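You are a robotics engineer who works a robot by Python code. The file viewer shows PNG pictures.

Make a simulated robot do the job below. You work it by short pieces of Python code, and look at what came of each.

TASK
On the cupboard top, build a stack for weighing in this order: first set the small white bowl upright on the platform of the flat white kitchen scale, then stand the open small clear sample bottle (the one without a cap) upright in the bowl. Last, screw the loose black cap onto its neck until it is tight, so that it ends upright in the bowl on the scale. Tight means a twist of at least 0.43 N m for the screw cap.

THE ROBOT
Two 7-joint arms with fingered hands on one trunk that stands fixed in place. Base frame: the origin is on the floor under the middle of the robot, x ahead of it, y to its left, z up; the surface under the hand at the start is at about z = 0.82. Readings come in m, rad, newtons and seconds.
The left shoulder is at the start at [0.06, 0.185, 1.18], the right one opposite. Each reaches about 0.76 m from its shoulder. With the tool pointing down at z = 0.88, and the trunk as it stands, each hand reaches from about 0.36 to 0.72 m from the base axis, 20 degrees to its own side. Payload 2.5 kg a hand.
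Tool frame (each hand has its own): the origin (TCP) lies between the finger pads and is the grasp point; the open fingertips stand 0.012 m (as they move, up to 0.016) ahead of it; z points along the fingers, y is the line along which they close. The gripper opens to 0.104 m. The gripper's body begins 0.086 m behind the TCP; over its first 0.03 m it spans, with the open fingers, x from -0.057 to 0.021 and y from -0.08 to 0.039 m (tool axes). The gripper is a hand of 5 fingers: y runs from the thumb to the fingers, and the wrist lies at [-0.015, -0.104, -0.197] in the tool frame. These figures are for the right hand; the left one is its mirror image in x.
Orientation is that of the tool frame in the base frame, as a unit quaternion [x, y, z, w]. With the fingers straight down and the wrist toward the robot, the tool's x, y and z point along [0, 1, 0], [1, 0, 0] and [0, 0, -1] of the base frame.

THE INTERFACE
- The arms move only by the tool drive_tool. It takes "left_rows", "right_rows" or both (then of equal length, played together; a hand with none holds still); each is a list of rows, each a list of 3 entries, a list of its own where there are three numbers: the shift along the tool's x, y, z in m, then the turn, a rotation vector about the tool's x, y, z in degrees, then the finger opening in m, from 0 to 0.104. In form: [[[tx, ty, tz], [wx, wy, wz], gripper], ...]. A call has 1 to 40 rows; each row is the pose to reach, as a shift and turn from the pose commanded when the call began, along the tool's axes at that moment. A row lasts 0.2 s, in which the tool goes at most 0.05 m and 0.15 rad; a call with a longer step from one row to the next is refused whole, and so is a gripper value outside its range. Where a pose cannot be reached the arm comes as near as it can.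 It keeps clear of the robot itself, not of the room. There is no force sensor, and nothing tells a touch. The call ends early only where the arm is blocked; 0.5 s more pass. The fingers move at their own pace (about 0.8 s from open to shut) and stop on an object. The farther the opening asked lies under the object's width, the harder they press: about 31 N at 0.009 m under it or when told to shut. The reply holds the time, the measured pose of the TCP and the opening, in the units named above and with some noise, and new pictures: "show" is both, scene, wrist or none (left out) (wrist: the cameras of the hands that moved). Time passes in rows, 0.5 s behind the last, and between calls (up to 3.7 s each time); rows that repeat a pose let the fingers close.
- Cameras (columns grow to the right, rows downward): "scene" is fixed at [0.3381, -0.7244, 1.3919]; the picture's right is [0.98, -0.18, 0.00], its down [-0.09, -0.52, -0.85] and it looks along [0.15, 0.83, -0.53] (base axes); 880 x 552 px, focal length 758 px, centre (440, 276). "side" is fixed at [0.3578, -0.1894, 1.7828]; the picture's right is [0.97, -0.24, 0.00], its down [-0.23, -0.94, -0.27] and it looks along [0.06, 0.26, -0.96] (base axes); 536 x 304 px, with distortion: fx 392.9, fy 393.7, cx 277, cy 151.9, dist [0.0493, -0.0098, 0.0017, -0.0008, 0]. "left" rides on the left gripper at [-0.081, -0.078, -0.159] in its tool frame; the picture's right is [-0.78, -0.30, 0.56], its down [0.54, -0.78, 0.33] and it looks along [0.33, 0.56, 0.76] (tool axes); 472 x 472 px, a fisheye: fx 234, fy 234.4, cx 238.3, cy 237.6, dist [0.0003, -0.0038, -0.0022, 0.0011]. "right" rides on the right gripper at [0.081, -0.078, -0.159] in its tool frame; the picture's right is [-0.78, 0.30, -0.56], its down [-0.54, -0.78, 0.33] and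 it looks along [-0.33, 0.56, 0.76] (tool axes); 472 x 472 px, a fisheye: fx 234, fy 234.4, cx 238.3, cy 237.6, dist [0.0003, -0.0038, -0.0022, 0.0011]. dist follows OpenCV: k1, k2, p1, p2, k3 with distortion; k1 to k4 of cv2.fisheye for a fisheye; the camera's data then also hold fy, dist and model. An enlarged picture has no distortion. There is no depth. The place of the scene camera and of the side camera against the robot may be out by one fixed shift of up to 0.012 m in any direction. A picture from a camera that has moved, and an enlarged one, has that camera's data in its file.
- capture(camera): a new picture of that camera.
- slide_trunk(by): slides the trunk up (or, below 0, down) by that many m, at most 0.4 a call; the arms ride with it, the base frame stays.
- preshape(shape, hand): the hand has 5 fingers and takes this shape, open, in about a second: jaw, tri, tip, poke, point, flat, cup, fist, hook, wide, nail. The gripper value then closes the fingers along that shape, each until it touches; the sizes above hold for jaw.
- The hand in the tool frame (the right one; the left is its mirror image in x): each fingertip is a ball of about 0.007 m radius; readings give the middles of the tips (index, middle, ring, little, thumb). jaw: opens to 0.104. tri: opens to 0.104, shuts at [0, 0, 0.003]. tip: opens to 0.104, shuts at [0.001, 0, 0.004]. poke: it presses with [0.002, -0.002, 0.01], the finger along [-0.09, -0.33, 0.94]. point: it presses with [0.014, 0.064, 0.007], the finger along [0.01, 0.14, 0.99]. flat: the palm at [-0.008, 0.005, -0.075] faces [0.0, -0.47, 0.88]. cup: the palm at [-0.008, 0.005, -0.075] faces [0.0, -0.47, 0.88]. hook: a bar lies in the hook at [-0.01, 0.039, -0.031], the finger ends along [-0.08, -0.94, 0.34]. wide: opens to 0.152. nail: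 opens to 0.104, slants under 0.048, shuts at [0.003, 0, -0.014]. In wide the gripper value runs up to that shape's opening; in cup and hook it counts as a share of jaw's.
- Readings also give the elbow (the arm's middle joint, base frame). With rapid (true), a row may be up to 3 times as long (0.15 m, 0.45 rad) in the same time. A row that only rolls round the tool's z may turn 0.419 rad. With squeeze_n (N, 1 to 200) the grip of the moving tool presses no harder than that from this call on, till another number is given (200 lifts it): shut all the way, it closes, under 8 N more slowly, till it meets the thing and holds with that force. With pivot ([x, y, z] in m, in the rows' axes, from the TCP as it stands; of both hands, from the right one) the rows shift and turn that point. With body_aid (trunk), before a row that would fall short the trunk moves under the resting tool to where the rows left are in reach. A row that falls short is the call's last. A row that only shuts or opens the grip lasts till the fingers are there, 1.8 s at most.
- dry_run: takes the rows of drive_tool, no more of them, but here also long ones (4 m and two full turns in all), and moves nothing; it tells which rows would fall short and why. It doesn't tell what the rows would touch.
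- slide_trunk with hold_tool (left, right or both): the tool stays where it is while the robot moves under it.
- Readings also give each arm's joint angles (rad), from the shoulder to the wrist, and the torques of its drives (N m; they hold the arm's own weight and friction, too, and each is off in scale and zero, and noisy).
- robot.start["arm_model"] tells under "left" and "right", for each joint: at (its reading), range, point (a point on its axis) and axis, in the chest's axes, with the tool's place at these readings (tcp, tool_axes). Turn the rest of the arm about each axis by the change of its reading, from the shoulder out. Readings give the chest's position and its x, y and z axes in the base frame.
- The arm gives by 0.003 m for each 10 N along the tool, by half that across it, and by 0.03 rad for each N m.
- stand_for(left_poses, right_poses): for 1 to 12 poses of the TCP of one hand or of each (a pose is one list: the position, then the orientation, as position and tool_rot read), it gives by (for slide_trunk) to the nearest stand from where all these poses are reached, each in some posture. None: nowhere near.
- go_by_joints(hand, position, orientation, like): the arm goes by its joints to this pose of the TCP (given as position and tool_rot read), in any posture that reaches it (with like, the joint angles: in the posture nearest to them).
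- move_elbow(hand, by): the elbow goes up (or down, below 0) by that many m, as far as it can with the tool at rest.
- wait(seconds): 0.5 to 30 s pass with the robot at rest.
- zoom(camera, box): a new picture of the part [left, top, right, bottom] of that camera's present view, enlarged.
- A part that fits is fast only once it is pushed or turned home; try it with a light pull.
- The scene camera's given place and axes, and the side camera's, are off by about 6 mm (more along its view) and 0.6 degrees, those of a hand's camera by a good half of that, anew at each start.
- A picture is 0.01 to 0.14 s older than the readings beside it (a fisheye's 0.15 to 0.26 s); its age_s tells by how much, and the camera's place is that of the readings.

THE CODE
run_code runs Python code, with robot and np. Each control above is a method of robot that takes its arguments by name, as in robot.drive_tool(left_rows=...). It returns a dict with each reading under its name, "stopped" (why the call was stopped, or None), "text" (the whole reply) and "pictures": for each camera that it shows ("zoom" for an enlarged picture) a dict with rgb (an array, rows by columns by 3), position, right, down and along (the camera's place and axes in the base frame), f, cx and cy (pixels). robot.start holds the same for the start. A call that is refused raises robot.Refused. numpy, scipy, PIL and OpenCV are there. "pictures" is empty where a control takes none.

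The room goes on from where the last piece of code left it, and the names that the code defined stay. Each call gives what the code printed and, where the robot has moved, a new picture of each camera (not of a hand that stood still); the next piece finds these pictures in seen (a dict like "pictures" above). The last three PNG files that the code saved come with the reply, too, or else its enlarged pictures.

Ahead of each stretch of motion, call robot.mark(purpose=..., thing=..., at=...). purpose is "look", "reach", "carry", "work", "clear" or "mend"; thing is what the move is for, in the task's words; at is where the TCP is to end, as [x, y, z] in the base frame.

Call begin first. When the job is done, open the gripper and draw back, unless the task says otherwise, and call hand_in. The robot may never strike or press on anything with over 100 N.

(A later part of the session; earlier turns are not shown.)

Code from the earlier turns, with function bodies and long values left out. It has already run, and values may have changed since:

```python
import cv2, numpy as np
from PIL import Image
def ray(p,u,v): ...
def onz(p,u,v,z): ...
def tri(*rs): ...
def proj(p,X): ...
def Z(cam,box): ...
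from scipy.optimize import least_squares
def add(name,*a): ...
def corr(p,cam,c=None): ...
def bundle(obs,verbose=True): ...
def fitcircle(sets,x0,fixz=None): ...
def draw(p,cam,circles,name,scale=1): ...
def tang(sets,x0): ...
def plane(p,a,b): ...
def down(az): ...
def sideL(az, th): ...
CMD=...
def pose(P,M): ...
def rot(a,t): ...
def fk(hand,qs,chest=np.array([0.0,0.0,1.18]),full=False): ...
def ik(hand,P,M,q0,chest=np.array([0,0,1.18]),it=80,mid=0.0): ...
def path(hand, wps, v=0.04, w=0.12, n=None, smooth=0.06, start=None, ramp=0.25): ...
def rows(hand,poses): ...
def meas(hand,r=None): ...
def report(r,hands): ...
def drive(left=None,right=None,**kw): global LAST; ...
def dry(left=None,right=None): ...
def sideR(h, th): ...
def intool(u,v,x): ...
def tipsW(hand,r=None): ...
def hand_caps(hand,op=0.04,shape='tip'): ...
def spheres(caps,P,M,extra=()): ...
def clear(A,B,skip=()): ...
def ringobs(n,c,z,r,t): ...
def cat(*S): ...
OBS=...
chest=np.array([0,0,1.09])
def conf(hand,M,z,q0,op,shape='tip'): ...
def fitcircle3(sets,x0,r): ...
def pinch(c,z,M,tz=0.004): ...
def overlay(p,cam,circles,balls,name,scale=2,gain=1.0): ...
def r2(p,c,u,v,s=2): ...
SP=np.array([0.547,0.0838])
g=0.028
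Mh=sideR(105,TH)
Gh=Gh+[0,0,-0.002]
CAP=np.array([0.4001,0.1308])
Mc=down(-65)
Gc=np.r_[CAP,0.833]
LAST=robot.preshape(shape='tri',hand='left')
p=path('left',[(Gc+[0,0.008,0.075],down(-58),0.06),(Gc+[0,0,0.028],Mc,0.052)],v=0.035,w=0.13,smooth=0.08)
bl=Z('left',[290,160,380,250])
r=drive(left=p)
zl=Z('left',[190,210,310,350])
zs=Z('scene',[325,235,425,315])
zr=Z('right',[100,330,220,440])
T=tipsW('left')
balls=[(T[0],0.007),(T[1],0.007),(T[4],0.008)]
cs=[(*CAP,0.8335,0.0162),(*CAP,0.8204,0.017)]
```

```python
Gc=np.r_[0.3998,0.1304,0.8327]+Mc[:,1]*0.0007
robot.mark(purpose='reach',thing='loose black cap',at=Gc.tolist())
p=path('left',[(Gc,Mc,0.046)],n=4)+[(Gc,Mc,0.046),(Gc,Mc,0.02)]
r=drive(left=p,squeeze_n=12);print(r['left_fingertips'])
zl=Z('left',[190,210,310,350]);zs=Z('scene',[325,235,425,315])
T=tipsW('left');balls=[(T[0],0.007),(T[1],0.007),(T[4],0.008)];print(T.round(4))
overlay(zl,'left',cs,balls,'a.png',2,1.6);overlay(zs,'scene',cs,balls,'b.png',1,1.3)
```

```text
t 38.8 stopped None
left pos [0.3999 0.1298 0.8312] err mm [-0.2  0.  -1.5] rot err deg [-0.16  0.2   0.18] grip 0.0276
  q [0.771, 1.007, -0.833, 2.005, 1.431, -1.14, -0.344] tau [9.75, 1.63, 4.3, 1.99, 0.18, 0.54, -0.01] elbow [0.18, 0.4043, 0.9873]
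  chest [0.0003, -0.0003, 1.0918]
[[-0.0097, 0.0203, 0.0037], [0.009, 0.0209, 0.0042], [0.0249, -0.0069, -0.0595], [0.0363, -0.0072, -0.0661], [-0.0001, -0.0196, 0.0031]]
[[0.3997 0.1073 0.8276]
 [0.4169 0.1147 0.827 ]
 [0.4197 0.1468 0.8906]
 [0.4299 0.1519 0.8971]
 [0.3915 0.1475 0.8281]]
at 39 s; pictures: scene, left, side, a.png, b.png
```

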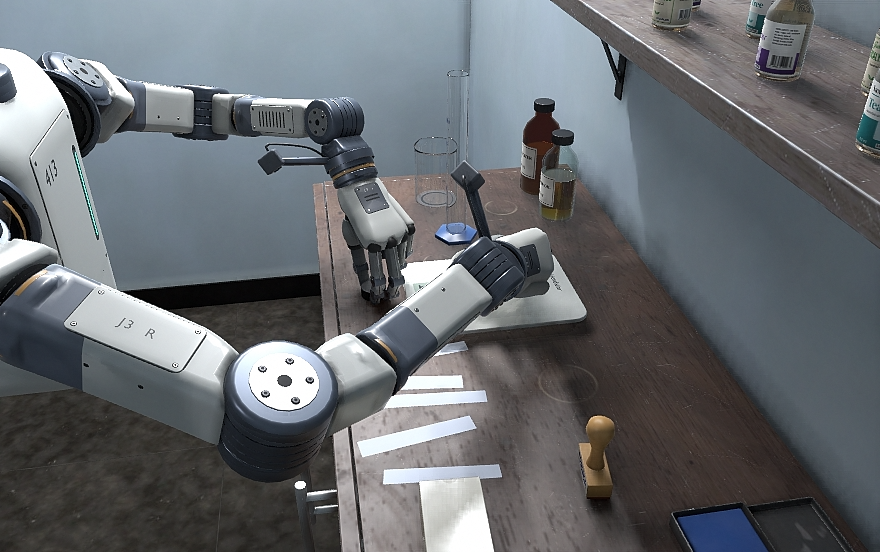

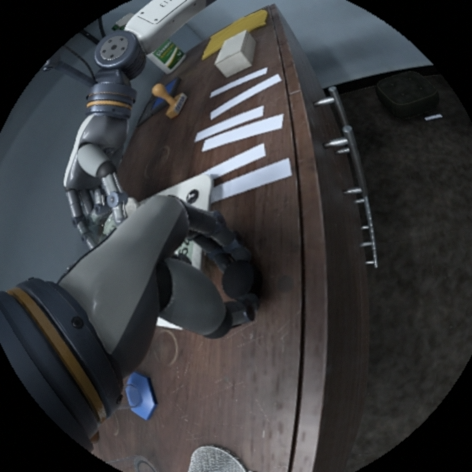

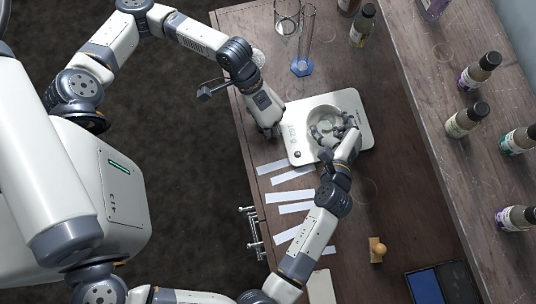

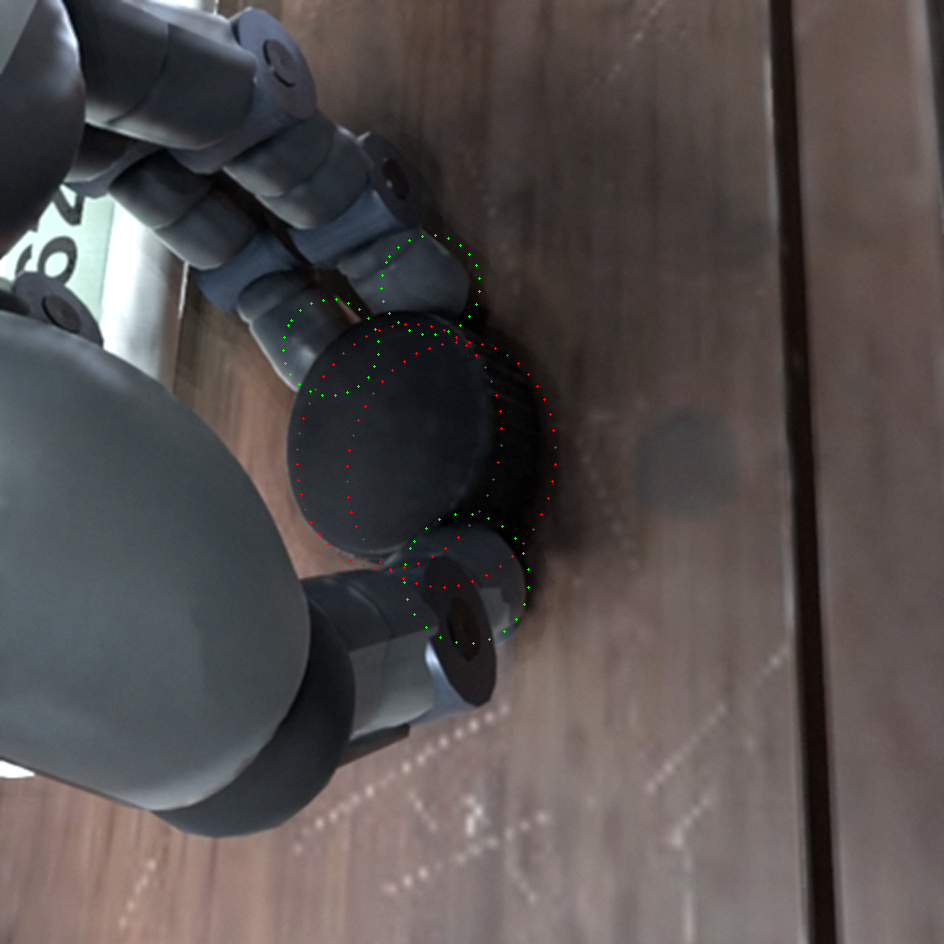

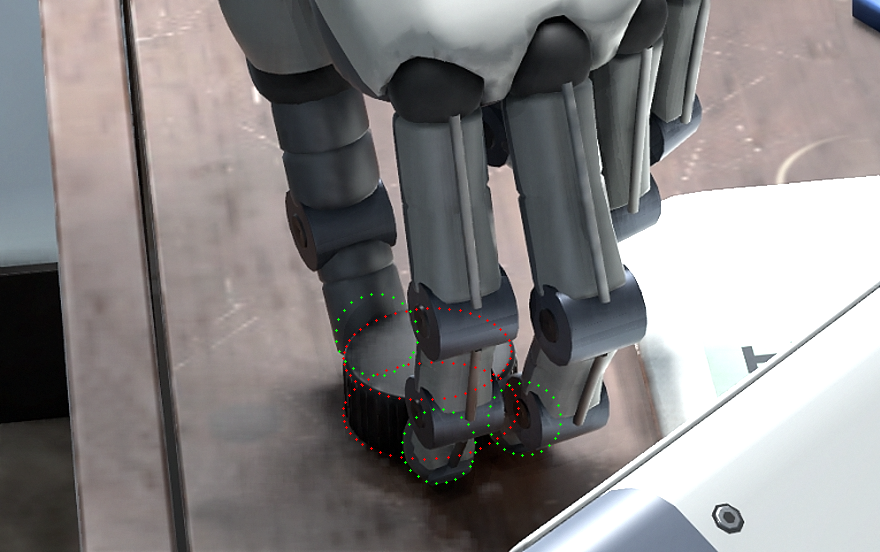

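```python
br=Z('right',[180,210,300,340]);bs=Z('side',[300,104,356,146])
BN=np.array([0.5465,0.0838]);zb0=0.8445
cs=[(*BN,zb0+0.0036,0.021),(*BN,zb0+0.0536,0.021),(*BN,zb0+0.077,0.0138),(0.5463,0.0838,0.8807,0.0498)]
T=tipsW('right');balls=[(T[0],0.007),(T[4],0.008)];print(T.round(4),(T[0]+T[4])/2)
overlay(br,'right',cs,balls,'a.png',2,1.2);overlay(bl,'left',cs,balls,'b.png',2,1.0);overlay(bs,'side',cs,balls,'c.png',3,1.3)
```

```text
[[0.581  0.0942 0.8935]
 [0.5561 0.0389 0.9137]
 [0.5568 0.0229 0.9041]
 [0.5592 0.0112 0.899 ]
 [0.5115 0.0752 0.8951]] [0.54626856 0.08467941 0.89425468]
at 39 s; pictures: a.png, b.png, c.png
```

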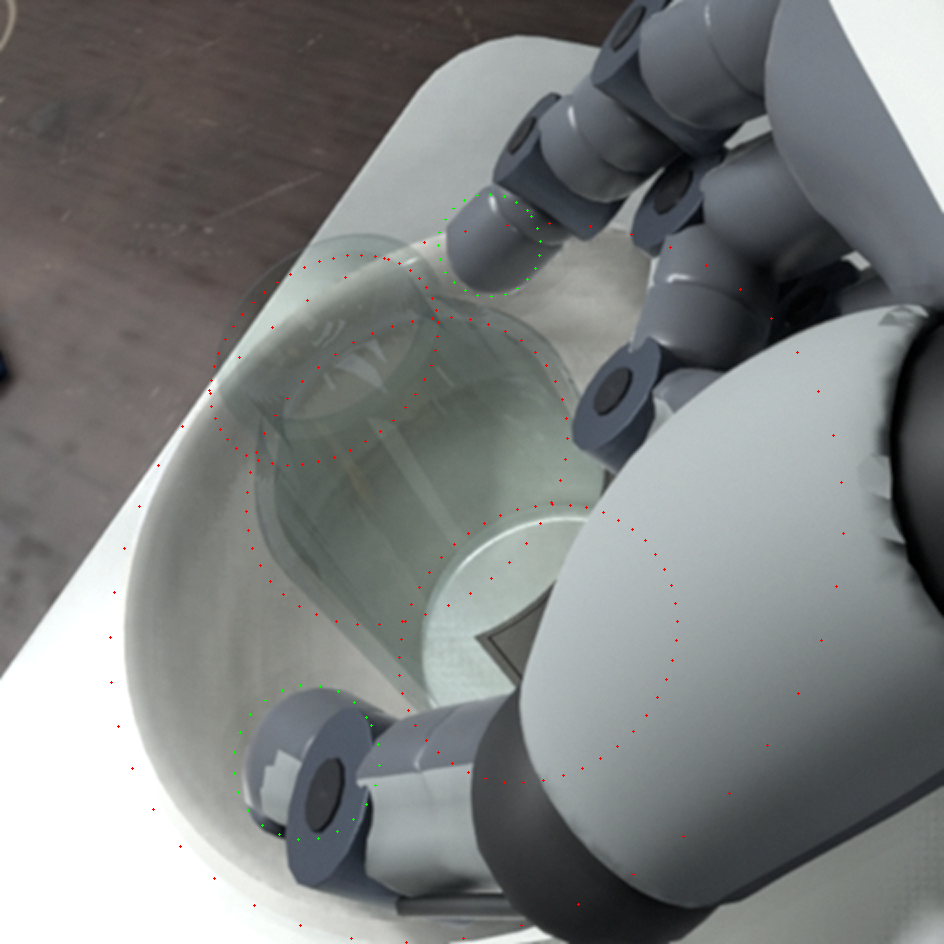

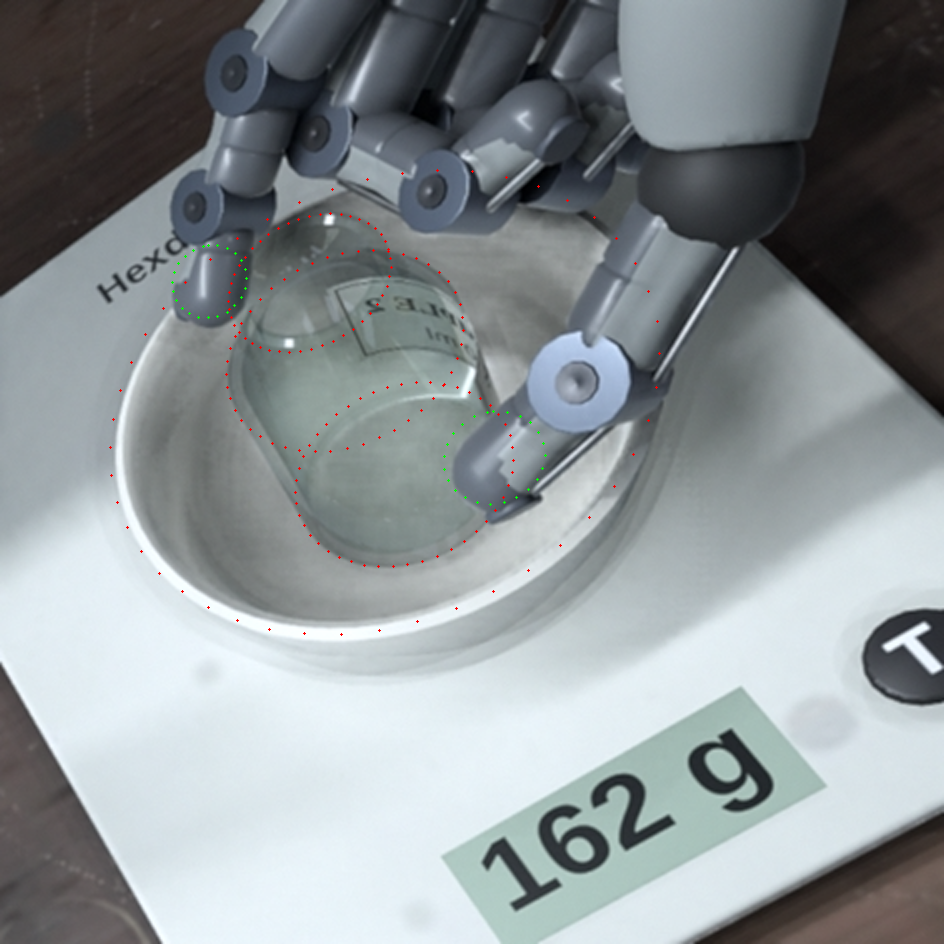

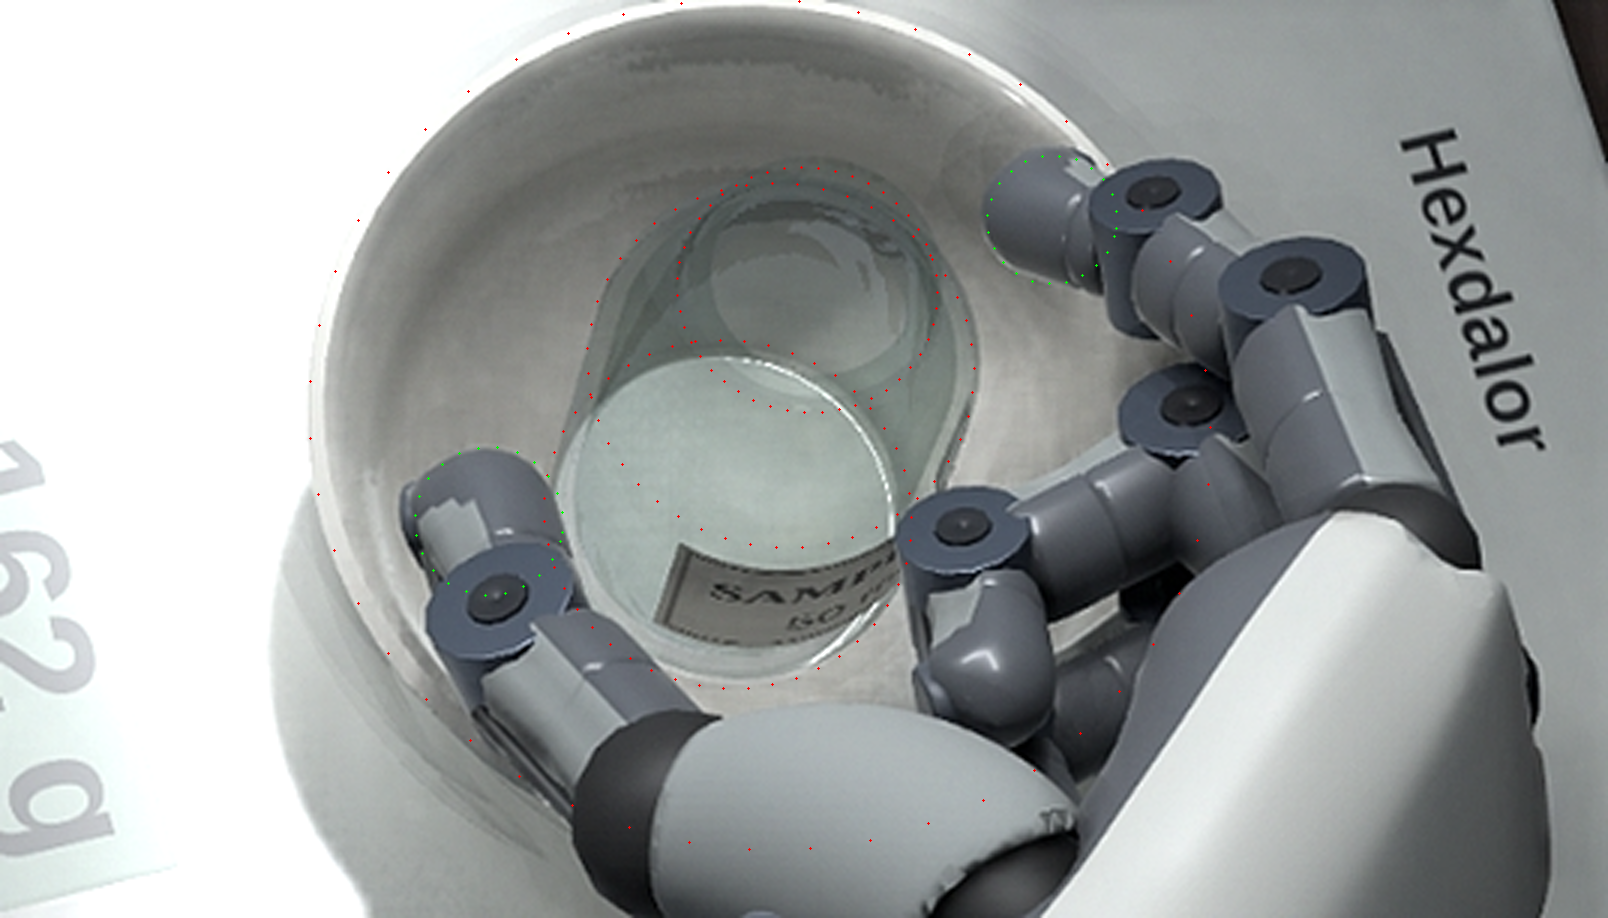

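```python
BN=np.array([0.5468,0.0842]);SP=BN
Gh2=Gh+[0.0003,0,-0.002]
qL=np.array(LAST['left_joint angles']);qR=np.array(LAST['right_joint angles'])
RIM=ringobs('rim',[0.5463,0.0838],0.8795,0.0485,0.0015)
pts=fk('right',qR,chest,True)[2]
A=spheres(hand_caps('right',0.038,'tip'),Gh2,Mh,[('fore',pts[3],pts[5],0.04)]);print('holder-rim',clear(A,RIM))
def sub(S,names,keep=True):
    m=np.array([(n in names)==keep for n in S[2]]);return S[0][m],S[1][m],[n for n,k in zip(S[2],m) if k]
FN=('index','itip','middle','thumb','ttip','ring','little')
for az in(5,-5,-15,-30,-45,-60,-75,-90,-100):
    out=[]
    for op,z in((0.028,0.9195),(0.04,0.9195),(0.04,0.923)):
        B,x,e=conf('left',down(az),z,qL,op,'tri');out.append(clear(sub(A,FN),sub(B,FN)))
    print(az,np.round(x,2),round(e,3),out,clear(sub(A,FN,False),B),clear(B,OBS))
Mt=down(-10)
dry(left=[(Gc+[0,0,0.1],down(-50),0.02),(np.r_[BN,0.96],Mt,0.02),(np.r_[BN,0.9235],Mt,0.02)]+[(np.r_[BN,0.9235],down(a),0.02) for a in range(-20,-101,-10)])
```

```text
holder-rim (-0.3, 'ring', 'rim')
5 [ 1.52  0.54 -1.37  1.62  0.94 -1.47  1.14] 0.0 [(7.6, 'index', 'itip'), (3.4, 'index', 'itip'), (6.1, 'index', 'itip')] (-3.9, 'cam', 'cam') (115.1, 'palm', 'cyl')
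-5 [ 1.47  0.58 -1.31  1.63  0.98 -1.39  0.94] 0.0 [(7.9, 'index', 'itip'), (3.1, 'index', 'itip'), (5.3, 'index', 'itip')] (11.8, 'cam', 'cam') (116.1, 'flange', 'cyl')
-15 [ 1.43  0.61 -1.25  1.61  1.05 -1.32  0.71] 0.0 [(8.2, 'index', 'middle'), (4.2, 'index', 'itip'), (6.1, 'index', 'itip')] (26.7, 'palm', 'index') (104.4, 'flange', 'cyl')
-30 [ 1.38  0.62 -1.17  1.55  1.19 -1.25  0.35] 0.0 [(5.9, 'index', 'middle'), (1.6, 'index', 'middle'), (4.3, 'index', 'middle')] (18.9, 'palm', 'index') (87.2, 'flange', 'cyl')
-45 [ 1.34  0.6  -1.08  1.44  1.35 -1.25 -0.04] 0.0 [(5.4, 'index', 'middle'), (1.5, 'index', 'middle'), (3.7, 'index', 'middle')] (13.9, 'palm', 'index') (65.2, 'wrist', 'cyl')
-60 [ 1.33  0.55 -1.02  1.28  1.5  -1.32 -0.41] 0.0 [(7.3, 'index', 'middle'), (4.2, 'middle', 'itip'), (6.4, 'index', 'middle')] (11.4, 'palm', 'middle') (46.1, 'wrist', 'cyl')
-75 [ 1.36  0.46 -0.97  1.08  1.6  -1.44 -0.77] 0.0 [(7.4, 'middle', 'middle'), (5.0, 'middle', 'middle'), (8.2, 'middle', 'middle')] (8.5, 'palm', 'middle') (36.0, 'wrist', 'cyl')
-90 [ 1.41  0.33 -0.94  0.81  1.65 -1.6  -1.12] 0.0 [(6.0, 'middle', 'middle'), (2.7, 'middle', 'middle'), (5.8, 'middle', 'middle')] (4.0, 'thenar', 'index') (33.1, 'fore', 'cyl')
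-100 [ 1.47  0.21 -0.89  0.55  1.59 -1.73 -1.38] 0.0 [(5.9, 'middle', 'middle'), (2.0, 'thumb', 'itip'), (3.6, 'thumb', 'itip')] (2.3, 'thenar', 'index') (38.8, 'fore', 'cyl')
every row is in reach
left fingertips at the last pose, as now bent (base frame): [[0.534, 0.066, 0.92], [0.552, 0.062, 0.92], [0.572, 0.086, 0.985], [0.583, 0.084, 0.99], [0.55, 0.103, 0.922]]
at 39 s; pictures: scene, side
```

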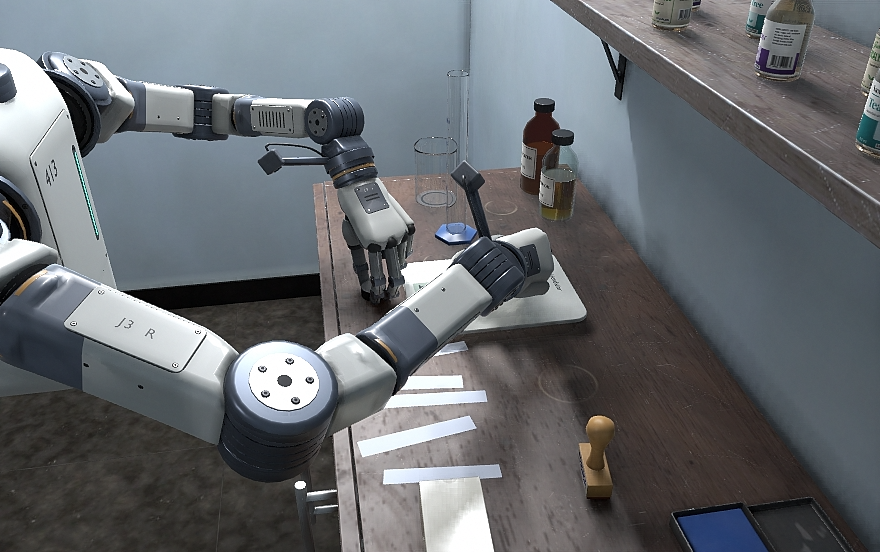

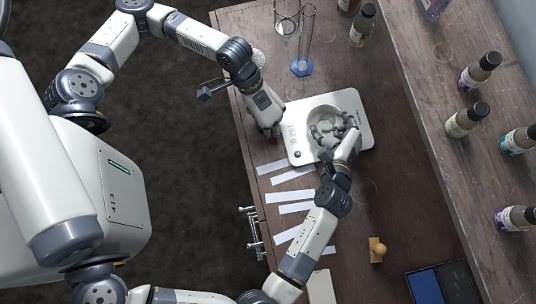

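```python
Gh2=Gh+[0.0,-0.0003,-0.0012]
robot.mark(purpose='reach',thing='open small clear sample bottle',at=Gh2.tolist())
r=drive(right=[(Gh2,Mh,0.050),(Gh2,Mh,0.026)],squeeze_n=31);print(r['right_fingertips'])
Image.fromarray(Z('right',[160,200,330,400])['rgb']).save('a.png')
Mt=down(-10);gl=0.02
off=Mc.T@(np.r_[0.4001+0.0005,0.1308-0.0008,0.8204]-meas('left')[0]);print('cap base centre in tool',off)
Gt=np.r_[BN,0.9415]-Mt@np.r_[off[:2],0]
robot.mark(purpose='carry',thing='loose black cap',at=[*Gt[:2],0.9245])
p=path('left',[(Gc+[0.003,0,0.06],down(-60),gl),(np.array([0.455,0.122,0.95]),down(-35),gl),(Gt+[-0.008,0.004,0.016],down(-12),gl),(Gt,Mt,gl)],v=0.03,w=0.12,smooth=0.05)
print(np.round([x[0] for x in p],3))
B_=[clear(A,spheres(hand_caps('left',0.028,'tri'),a,b)) for a,b,_ in p];print(B_[-6:])
r=drive(left=p);print(r['left_fingertips'])
zl=Z('left',[190,210,310,350]);zr=Z('right',[160,200,290,340]);Image.fromarray(zl['rgb']).save('b.png');Image.fromarray(zr['rgb']).save('c.png')
```

```text
t 40.1 stopped None
right pos [0.5464 0.0811 0.894 ] err mm [-1.3  0.8  0.6] rot err deg [-0.13  0.17 -0.01] grip 0.0318
  q [1.166, 0.443, -1.283, 1.276, -1.368, 0.541, -2.597] tau [14.83, -0.82, 7.34, 2.06, 0.27, -1.05, -0.08] elbow [0.2952, -0.2821, 0.9992]
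  chest [0.0004, -0.0003, 1.0918]
[[0.0004, 0.0237, 0.0036], [-0.0097, -0.0029, -0.0523], [-0.025, -0.0072, -0.0612], [-0.0367, -0.0079, -0.0673], [-0.0001, -0.025, 0.0034]]
cap base centre in tool [7.61200929e-04 2.39404471e-05 1.07000000e-02]
[[0.4   0.13  0.839]
 [0.401 0.13  0.854]
 [0.403 0.13  0.878]
 [0.41  0.129 0.899]
 [0.423 0.127 0.915]
 [0.436 0.125 0.929]
 [0.45  0.122 0.943]
 [0.469 0.116 0.951]
 [0.492 0.107 0.953]
 [0.516 0.097 0.955]
 [0.534 0.089 0.953]
 [0.543 0.085 0.946]
 [0.547 0.083 0.942]]
[(53.2, 'thumb', 'itip'), (41.7, 'thumb', 'itip'), (38.7, 'thumb', 'itip'), (37.2, 'thenar', 'itip'), (25.0, 'index', 'itip'), (19.3, 'index', 'itip')]
t 43.2 stopped None
left pos [0.5482 0.0839 0.9426] err mm [1.6 0.4 1.1] rot err deg [-0.09 -0.07  0.18] grip 0.028
  q [1.265, 0.501, -0.958, 1.616, 0.852, -1.541, 0.698] tau [15.13, -1.02, 4.13, 1.53, -0.64, 0.46, 0.07] elbow [0.2957, 0.2998, 1.0283]
  chest [0.0003, -0.0003, 1.0918]
[[-0.0097, 0.0203, 0.0037], [0.0089, 0.0205, 0.0026], [0.0249, -0.0038, -0.0659], [0.0373, -0.0062, -0.071], [-0.0001, -0.0196, 0.0031]]
at 43 s; pictures: scene, right, left, side, a.png, b.png, c.png
```

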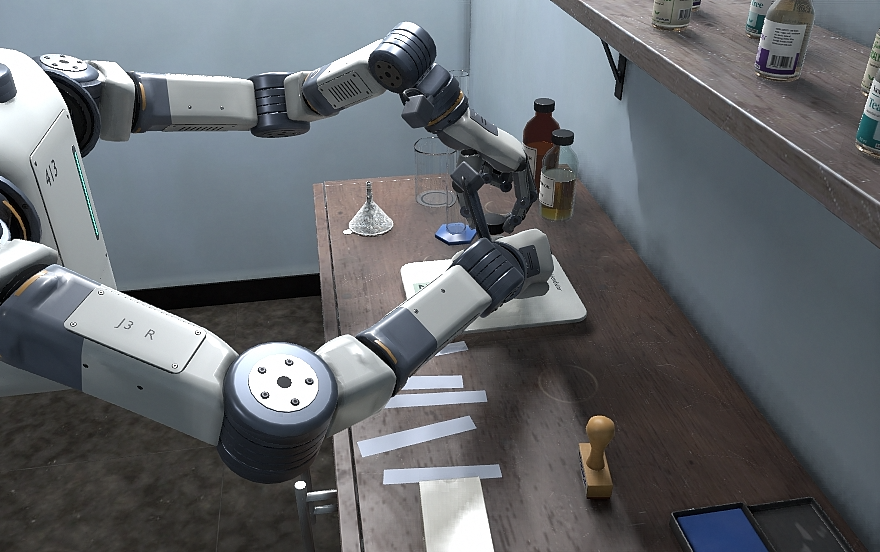

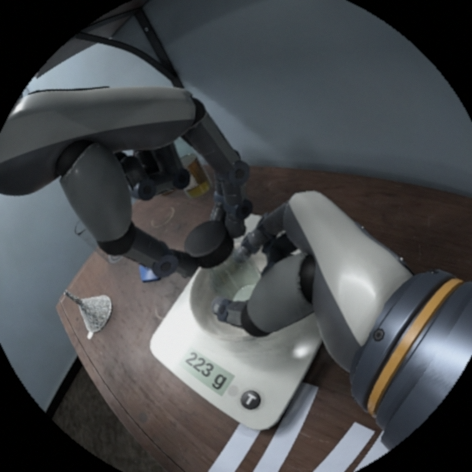

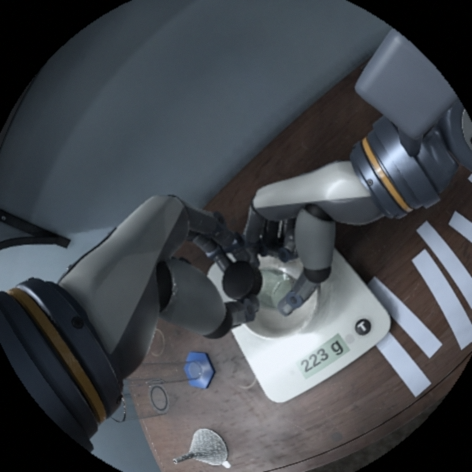

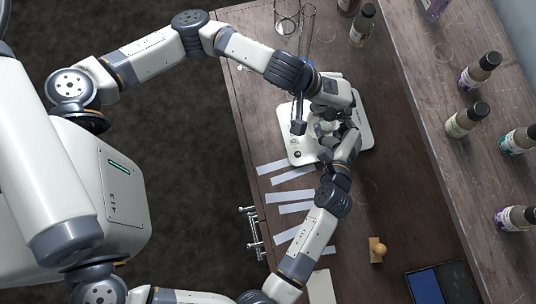

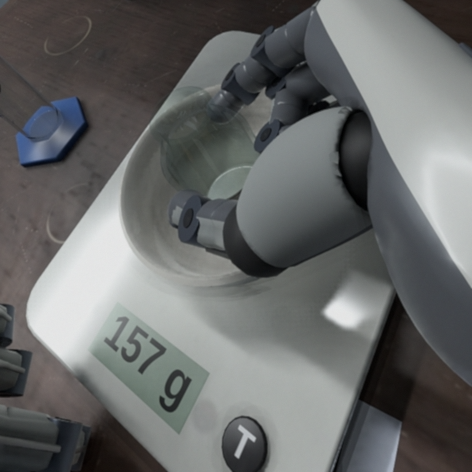

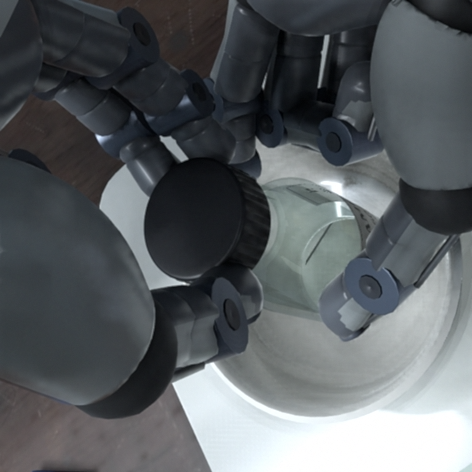

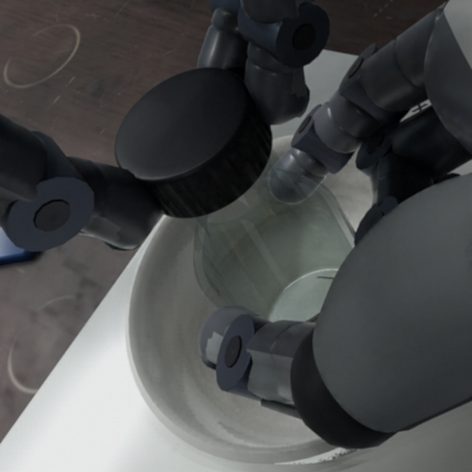

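```python
zl=Z('left',[215,245,305,325]);zr=Z('right',[175,210,275,300]);zs=Z('scene',[455,180,545,250])
PL,ML=meas('left');cb=PL+ML@off;print(cb,LAST['right_gripper_width'],LAST['right_fingertips'])
cs=[(*BN,0.8455+0.0536,0.021),(*BN,0.9225,0.0138),(cb[0],cb[1],cb[2],0.0166),(cb[0],cb[1],cb[2]+0.013,0.0162)]
def enh(p,gam=0.6):
    q=dict(p);q['rgb']=(255*(p['rgb']/255.)**gam).astype(np.uint8);return q
overlay(enh(zl),'left',cs,[],'a.png',2);overlay(enh(zr),'right',cs,[],'b.png',2);overlay(enh(zs),'scene',cs,[],'c.png',1)
```

```text
[0.54836715 0.0846296  0.93189908] 0.0308 [[-0.0011, 0.0226, 0.0043], [-0.0084, -0.0021, -0.0582], [-0.0243, -0.0045, -0.0666], [-0.0371, -0.0051, -0.0694], [0.0014, -0.0261, 0.0036]]
at 43 s; pictures: a.png, b.png, c.png
```

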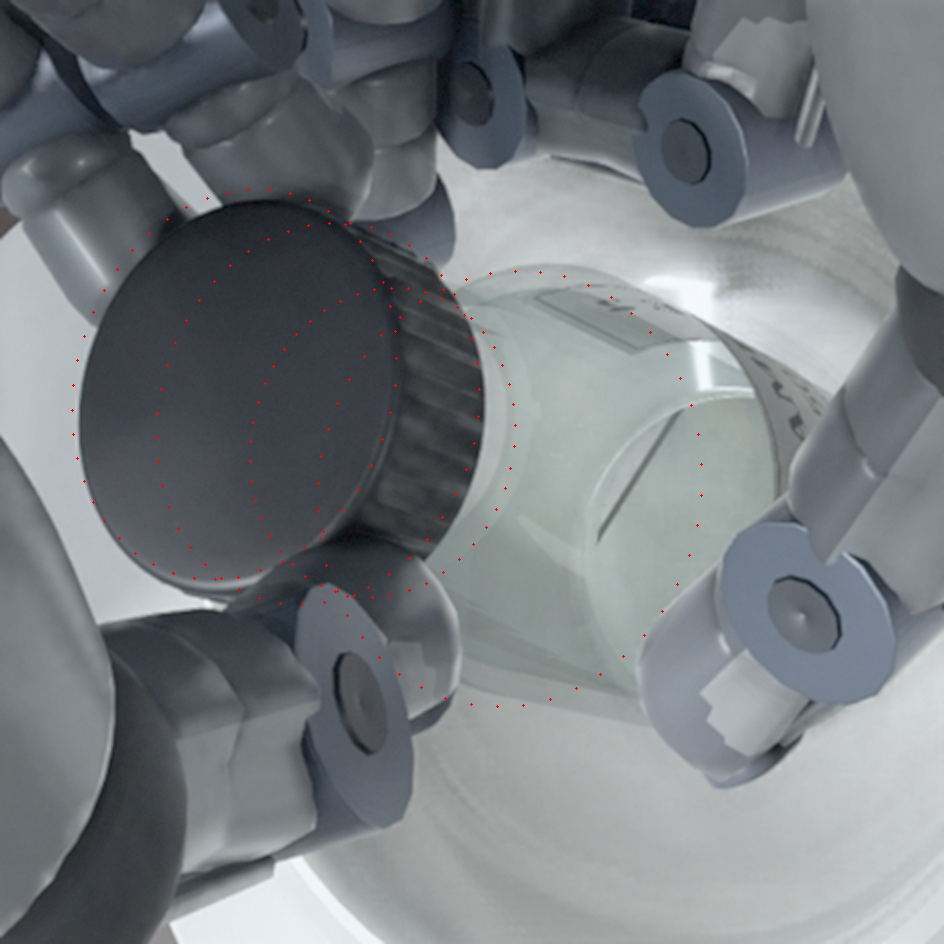

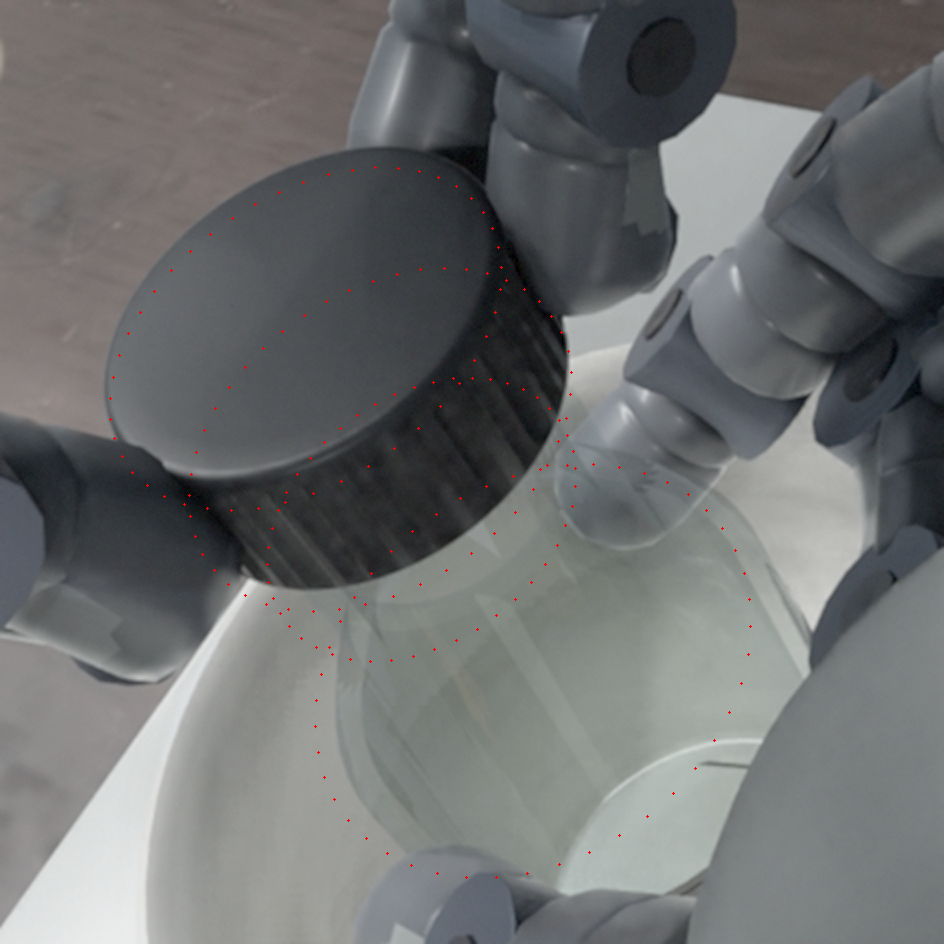

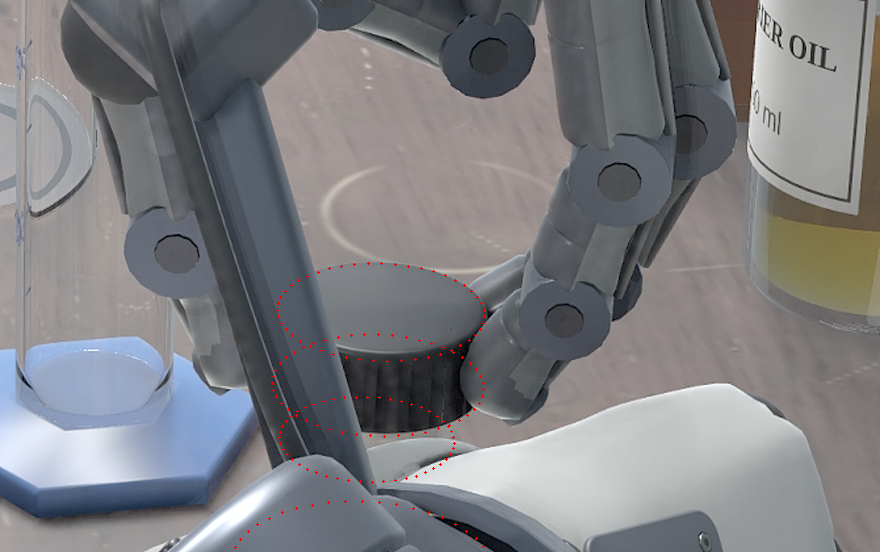

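```python
def crop(p,box,s,lo,hi,name):
    im=p['rgb'][box[1]:box[3],box[0]:box[2]].astype(np.float32)
    im=cv2.resize(im,None,fx=s,fy=s,interpolation=cv2.INTER_CUBIC)
    im=np.clip((im-lo)/(hi-lo)*255,0,255).astype(np.uint8)
    for x in range(0,im.shape[1],100):cv2.line(im,(x,0),(x,8),(255,0,0),1)
    for y in range(0,im.shape[0],100):cv2.line(im,(0,y),(8,y),(255,0,0),1)
    Image.fromarray(im).save(name)
crop(zl,(180,100,420,380),3.5,110,210,'a.png');crop(zr,(130,180,430,450),3.5,55,135,'b.png')
```

```text
at 43 s; pictures: a.png, b.png
```

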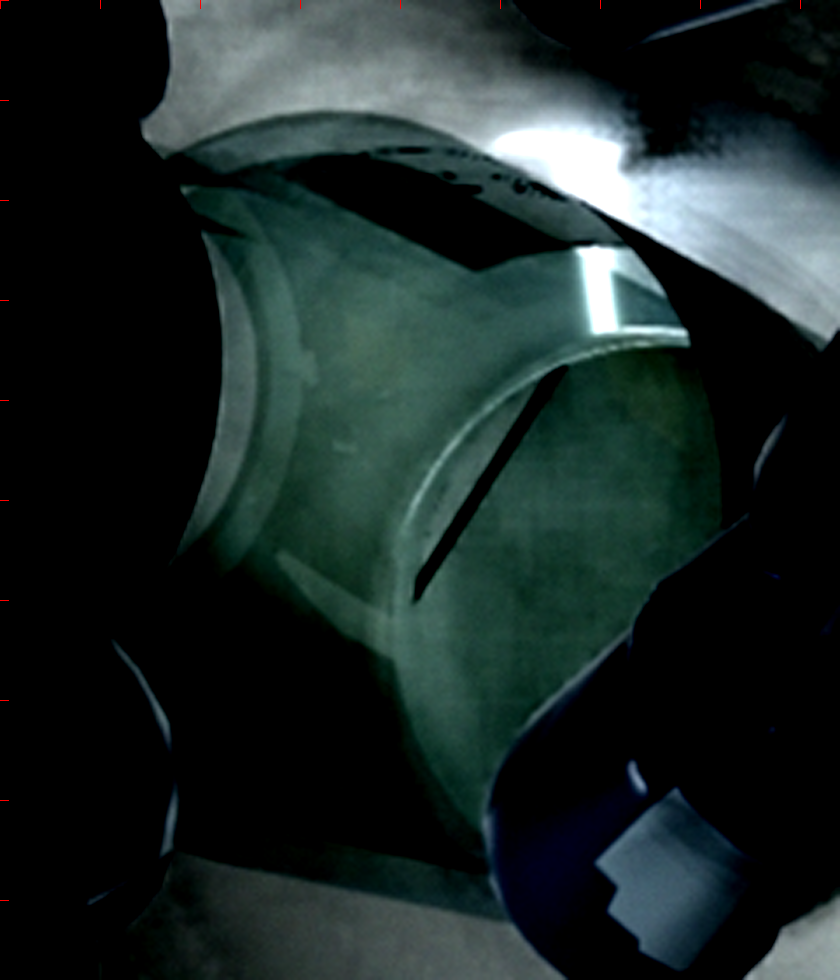

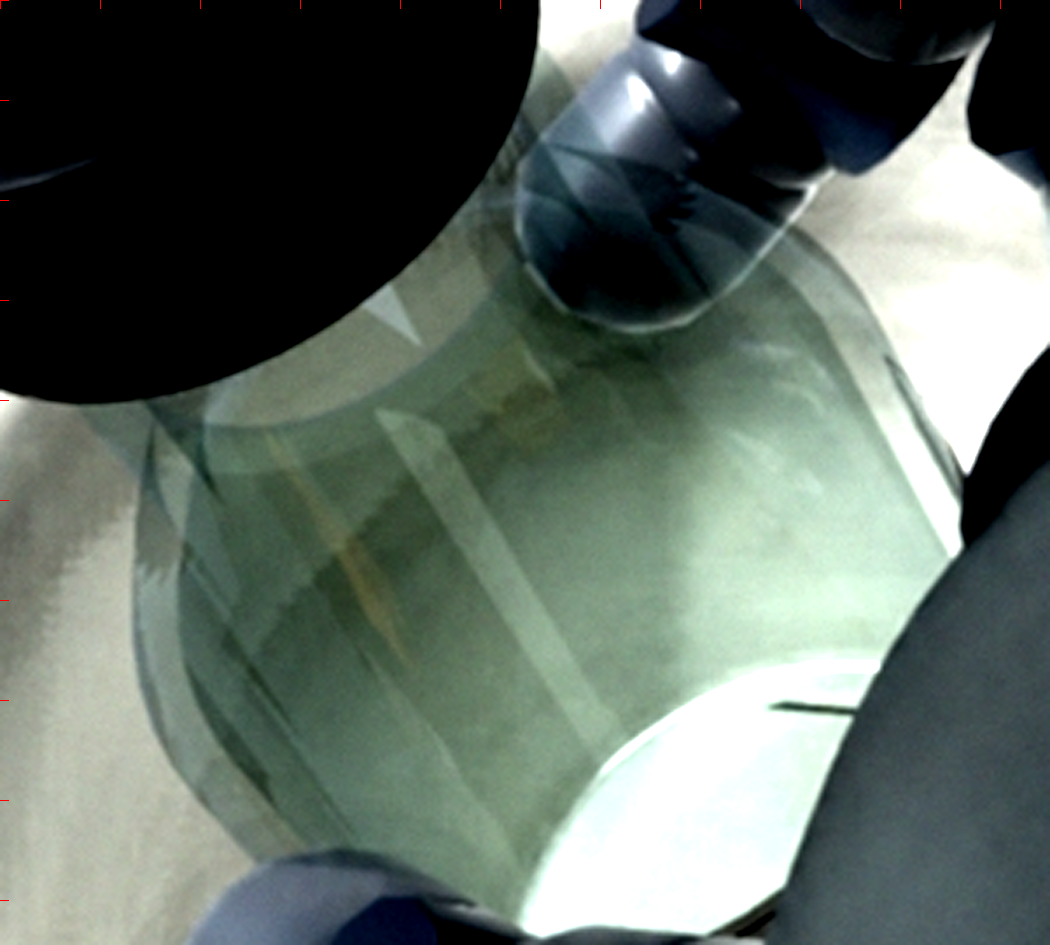

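```python
cl=lambda pts:[(180+(u+.5)/3.5-.5,100+(v+.5)/3.5-.5) for u,v in pts]
cr=lambda pts:[(130+(u+.5)/3.5-.5,180+(v+.5)/3.5-.5) for u,v in pts]
h2=lambda pts:[((u+.5)/2-.5,(v+.5)/2-.5) for u,v in pts]
capL=h2([(80,420),(105,310),(170,230),(255,200),(340,222),(400,380),(372,480),(300,560),(215,590),(140,565),(92,490)])
capR=h2([(105,385),(140,285),(230,200),(320,157),(400,148),(480,188),(500,255),(440,365),(330,450),(220,478),(135,447)])
print('cap top both',fitcircle([('left',zl,capL),('right',zr,capR)],[0.548,0.084,0.945,0.016]))
print('cap top 3d',fitcircle3([('left',zl,capL),('right',zr,capR)],[0.548,0.084,0.945],0.0164))
cbL=h2([(455,298),(480,370),(482,440),(455,520)]);cbR=h2([(255,580),(320,589),(400,570),(480,522),(545,450),(568,370)])
print('cap bottom',fitcircle([('left',zl,cbL),('right',zr,cbR)],[0.548,0.084,0.932,0.0165]))
for n,c_,p_,a,b in(('L','left',zl,capL,cbL),('R','right',zr,capR,cbR)):
    print(n,'cap',fitcircle([(c_,p_,a)],[0.548,0.084,0.945,0.016],fixz=0.9445))
oL=cl([(240,200),(280,265),(302,370),(285,480),(225,575)]);iL=cl([(205,235),(245,310),(257,390),(235,485),(190,545)])
oR=cr([(200,472),(270,473),(380,440)]);iR=cr([(205,425),(280,425),(370,395),(450,335),(500,270)])
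sil=[ray(corr(zr,'right'),u,v) for u,v in cr([(85,410),(130,465),(548,55),(595,122)])]
print('neck sil',tang([('right',zr,cr([(85,410),(130,465),(548,55),(595,122)]))],[0.547,0.083,0.014]))
def neckfit(zfix=None):
    G=[([ray(corr(zl,'left'),u,v) for u,v in oL]+[ray(corr(zr,'right'),u,v) for u,v in oR],3),([ray(corr(zl,'left'),u,v) for u,v in iL]+[ray(corr(zr,'right'),u,v) for u,v in iR],4)]
    def f(x):
        z=x[2] if zfix is None else zfix;out=[]
        for rs,k in G:
            for o,d in rs:
                q=o+d*(z-o[2])/d[2];out.append(np.hypot(q[0]-x[0],q[1]-x[1])-x[k])
        out+=[abs((x[0]-o[0])*d[1]-(x[1]-o[1])*d[0])/np.hypot(d[0],d[1])-x[3] for o,d in sil]
        return out
    s=least_squares(f,[0.547,0.083,0.922,0.0138,0.011],x_scale=0.001);return s.x.round(4),np.round(s.fun*1000,1)
print(neckfit());print(neckfit(0.9225))
print('body',tang([('right',zr,cr([(205,810),(255,860),(890,350),(960,470)])),('left',zl,cl([(470,140),(780,315),(200,858),(490,915)]))],[0.547,0.083,0.021]))
```

```text
cap top both (array([0.5474, 0.0836, 0.9475, 0.0158]), np.float64(0.00118))
cap top 3d (array([0.5475, 0.0838, 0.9474]), array([0.7, 3. ]), np.float64(0.0012))
cap bottom (array([0.5474, 0.0826, 0.9362, 0.0166]), np.float64(0.00085))
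L cap (array([0.5476, 0.0847, 0.9447, 0.0161]), np.float64(0.00018))
R cap (array([0.5506, 0.087 , 0.9449, 0.0161]), np.float64(0.00032))
neck sil (array([ 0.4952, -0.0253,  0.    ]), array([-0., -0., -0.,  0.]))
(array([0.5464, 0.0797, 0.9279, 0.0134, 0.0112]), array([-0.7,  0. ,  1. ,  1.7,  1.9, -1.1, -0.9, -0.5, -0.9,  0.1,  1. ,
        1.7,  1.8, -1.1, -1. , -0.8, -0.5, -0.2, -1.3, -1.2,  0.5,  0.7]))
(array([ 0.5482,  0.0821, -2.3042,  0.0134,  0.0105]), array([ 0.2,  0.6,  1.1,  1.6,  1.5, -1.4, -1.7, -2. ,  0.4,  1. ,  1.6,
        2. ,  1.9, -0.7, -1.4, -1.8, -1.7, -1.3, -0.4, -0.3,  0.3,  0.5]))
body (array([0.5486, 0.0834, 0.0214]), array([-0.0001, -0.0002, -0.0002, -0.    ,  0.0003, -0.0001,  0.0001,
        0.0001]))
at 43 s; pictures: none, as the robot has not moved
```

```python
def RS(p,c,pts): return [ray(corr(p,c),u,v) for u,v in pts]
D={'capL':RS(zl,'left',capL),'capR':RS(zr,'right',capR),'cbL':RS(zl,'left',cbL),'cbR':RS(zr,'right',cbR),'oL':RS(zl,'left',oL),'oR':RS(zr,'right',oR),'iL':RS(zl,'left',iL),'iR':RS(zr,'right',iR),
'bR':RS(zr,'right',cr([(205,810),(255,860),(890,350),(960,470)])),'bL':RS(zl,'left',cl([(470,140),(780,315),(200,858),(490,915)]))}
def circ(rs,t,c,z,r): return [np.hypot(*((o+t+d*(z-o[2]-t[2])/d[2])[:2]-c))-r for o,d in rs]
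def tg(rs,t,c,r): return [abs((c[0]-o[0]-t[0])*d[1]-(c[1]-o[1]-t[1])*d[0])/np.hypot(d[0],d[1])-r for o,d in rs]
def f(x):
    c=x[0:2];zc_=x[2];n=x[3:5];zn=x[5];ro,ri,rc,rb,hc=x[6:11];t=x[11:14];z0=np.zeros(3);b=x[14:16];rB=x[16]
    r=circ(D['capL'],z0,c,zc_,rc)+circ(D['capR'],t,c,zc_,rc)+circ(D['cbL'],z0,c,zc_-hc,rb)+circ(D['cbR'],t,c,zc_-hc,rb)
    r+=circ(D['oL'],z0,n,zn,ro)+circ(D['oR'],t,n,zn,ro)+circ(D['iL'],z0,n,zn,ri)+circ(D['iR'],t,n,zn,ri)+tg(sil,t,n,ro)+tg(D['bR'],t,b,rB)+tg(D['bL'],z0,b,rB)
    r=list(np.array(r)/0.0003)+[(zc_-0.9449)/0.001,(zn-0.9225)/0.001,(ro-0.0138)/0.0004,(rb-0.0166)/0.0002,(hc-0.0127)/0.0005]+list(t/0.003)+list((b-n)/0.001)
    return np.array(r)
s=least_squares(f,[0.548,0.084,0.9449,0.547,0.083,0.9225,0.0138,0.0112,0.0162,0.0166,0.0127,0,0,0,0.547,0.083,0.021],x_scale=0.001)
print(s.x.round(4),s.cost);print(np.round(s.fun,1));print('neck-cap',(s.x[3:5]-s.x[:2]).round(4),'body-cap',(s.x[14:16]-s.x[:2]).round(4))
cov=np.linalg.inv(s.jac.T@s.jac);print(np.sqrt(np.diag(cov)).round(4))
```

```text
[ 5.476e-01  8.480e-02  9.445e-01  5.464e-01  8.170e-02  9.231e-01
  1.350e-02  1.100e-02  1.600e-02  1.660e-02  1.330e-02 -2.200e-03
 -5.000e-04 -1.500e-03  5.458e-01  8.140e-02  2.100e-02] 14.531747060279871
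[-0.6 -0.1  0.5  0.2  1.5  0.2 -0.  -0.3  0.8  1.1 -0.5  1.3  0.4 -1.4
 -1.  -0.2  0.7  1.5 -1.6 -1.6 -0.7 -0.1 -0.6 -1.2 -0.4  0.1  0.5  0.4
  0.2  0.3  1.  -0.2 -0.  -0.1  0.1  0.4 -0.3 -0.3 -0.1  0.1 -0.2 -0.3
  0.3  0.7 -0.1  0.4  0.1 -0.  -0.4 -0.4 -0.5 -0.2 -0.3  0.5  0.4  0.1
 -0.2  0.3  0.6 -0.7 -0.2 -0.3 -0.4  0.6 -0.8  0.2  1.1 -0.7 -0.2 -0.5
 -0.6 -0.3]
neck-cap [-0.0011 -0.0032] body-cap [-0.0018 -0.0034]
[0.0004 0.0003 0.0007 0.0004 0.0004 0.0008 0.0002 0.0002 0.0001 0.0002
 0.0003 0.0003 0.0005 0.0006 0.0005 0.0004 0.0002]
at 43 s; pictures: none, as the robot has not moved
```

```python
Gt=Gt+[-0.0007,-0.0029,-0.006]
robot.mark(purpose='carry',thing='loose black cap',at=[*Gt[:2],0.9245])
r=drive(left=path('left',[(Gt,Mt,gl)],n=3));print(r['left_fingertips'])
zl=Z('left',[215,245,305,325]);zr=Z('right',[175,210,275,300]);zs=Z('scene',[455,180,545,250])
for p_,n_ in((zl,'a.png'),(zr,'b.png')):
    Image.fromarray(cv2.resize(enh(p_)['rgb'],None,fx=2,fy=2,interpolation=cv2.INTER_CUBIC)).save(n_)
```

```text
t 44.3 stopped None
left pos [0.5463 0.0803 0.9351] err mm [ 0.4 -0.3 -0.4] rot err deg [-0.18 -0.15  0.18] grip 0.0283
  q [1.271, 0.504, -0.993, 1.623, 0.853, -1.52, 0.723] tau [13.76, -0.88, 4.54, 1.81, -0.61, 0.46, 0.06] elbow [0.2957, 0.2998, 1.0283]
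  chest [0.0001, 0.0014, 1.0905]
[[-0.0097, 0.0203, 0.0037], [0.0089, 0.0205, 0.0026], [0.0249, -0.0038, -0.0659], [0.0373, -0.0062, -0.071], [-0.0008, -0.0199, 0.0016]]
at 44 s; pictures: scene, left, side, a.png, b.png
```

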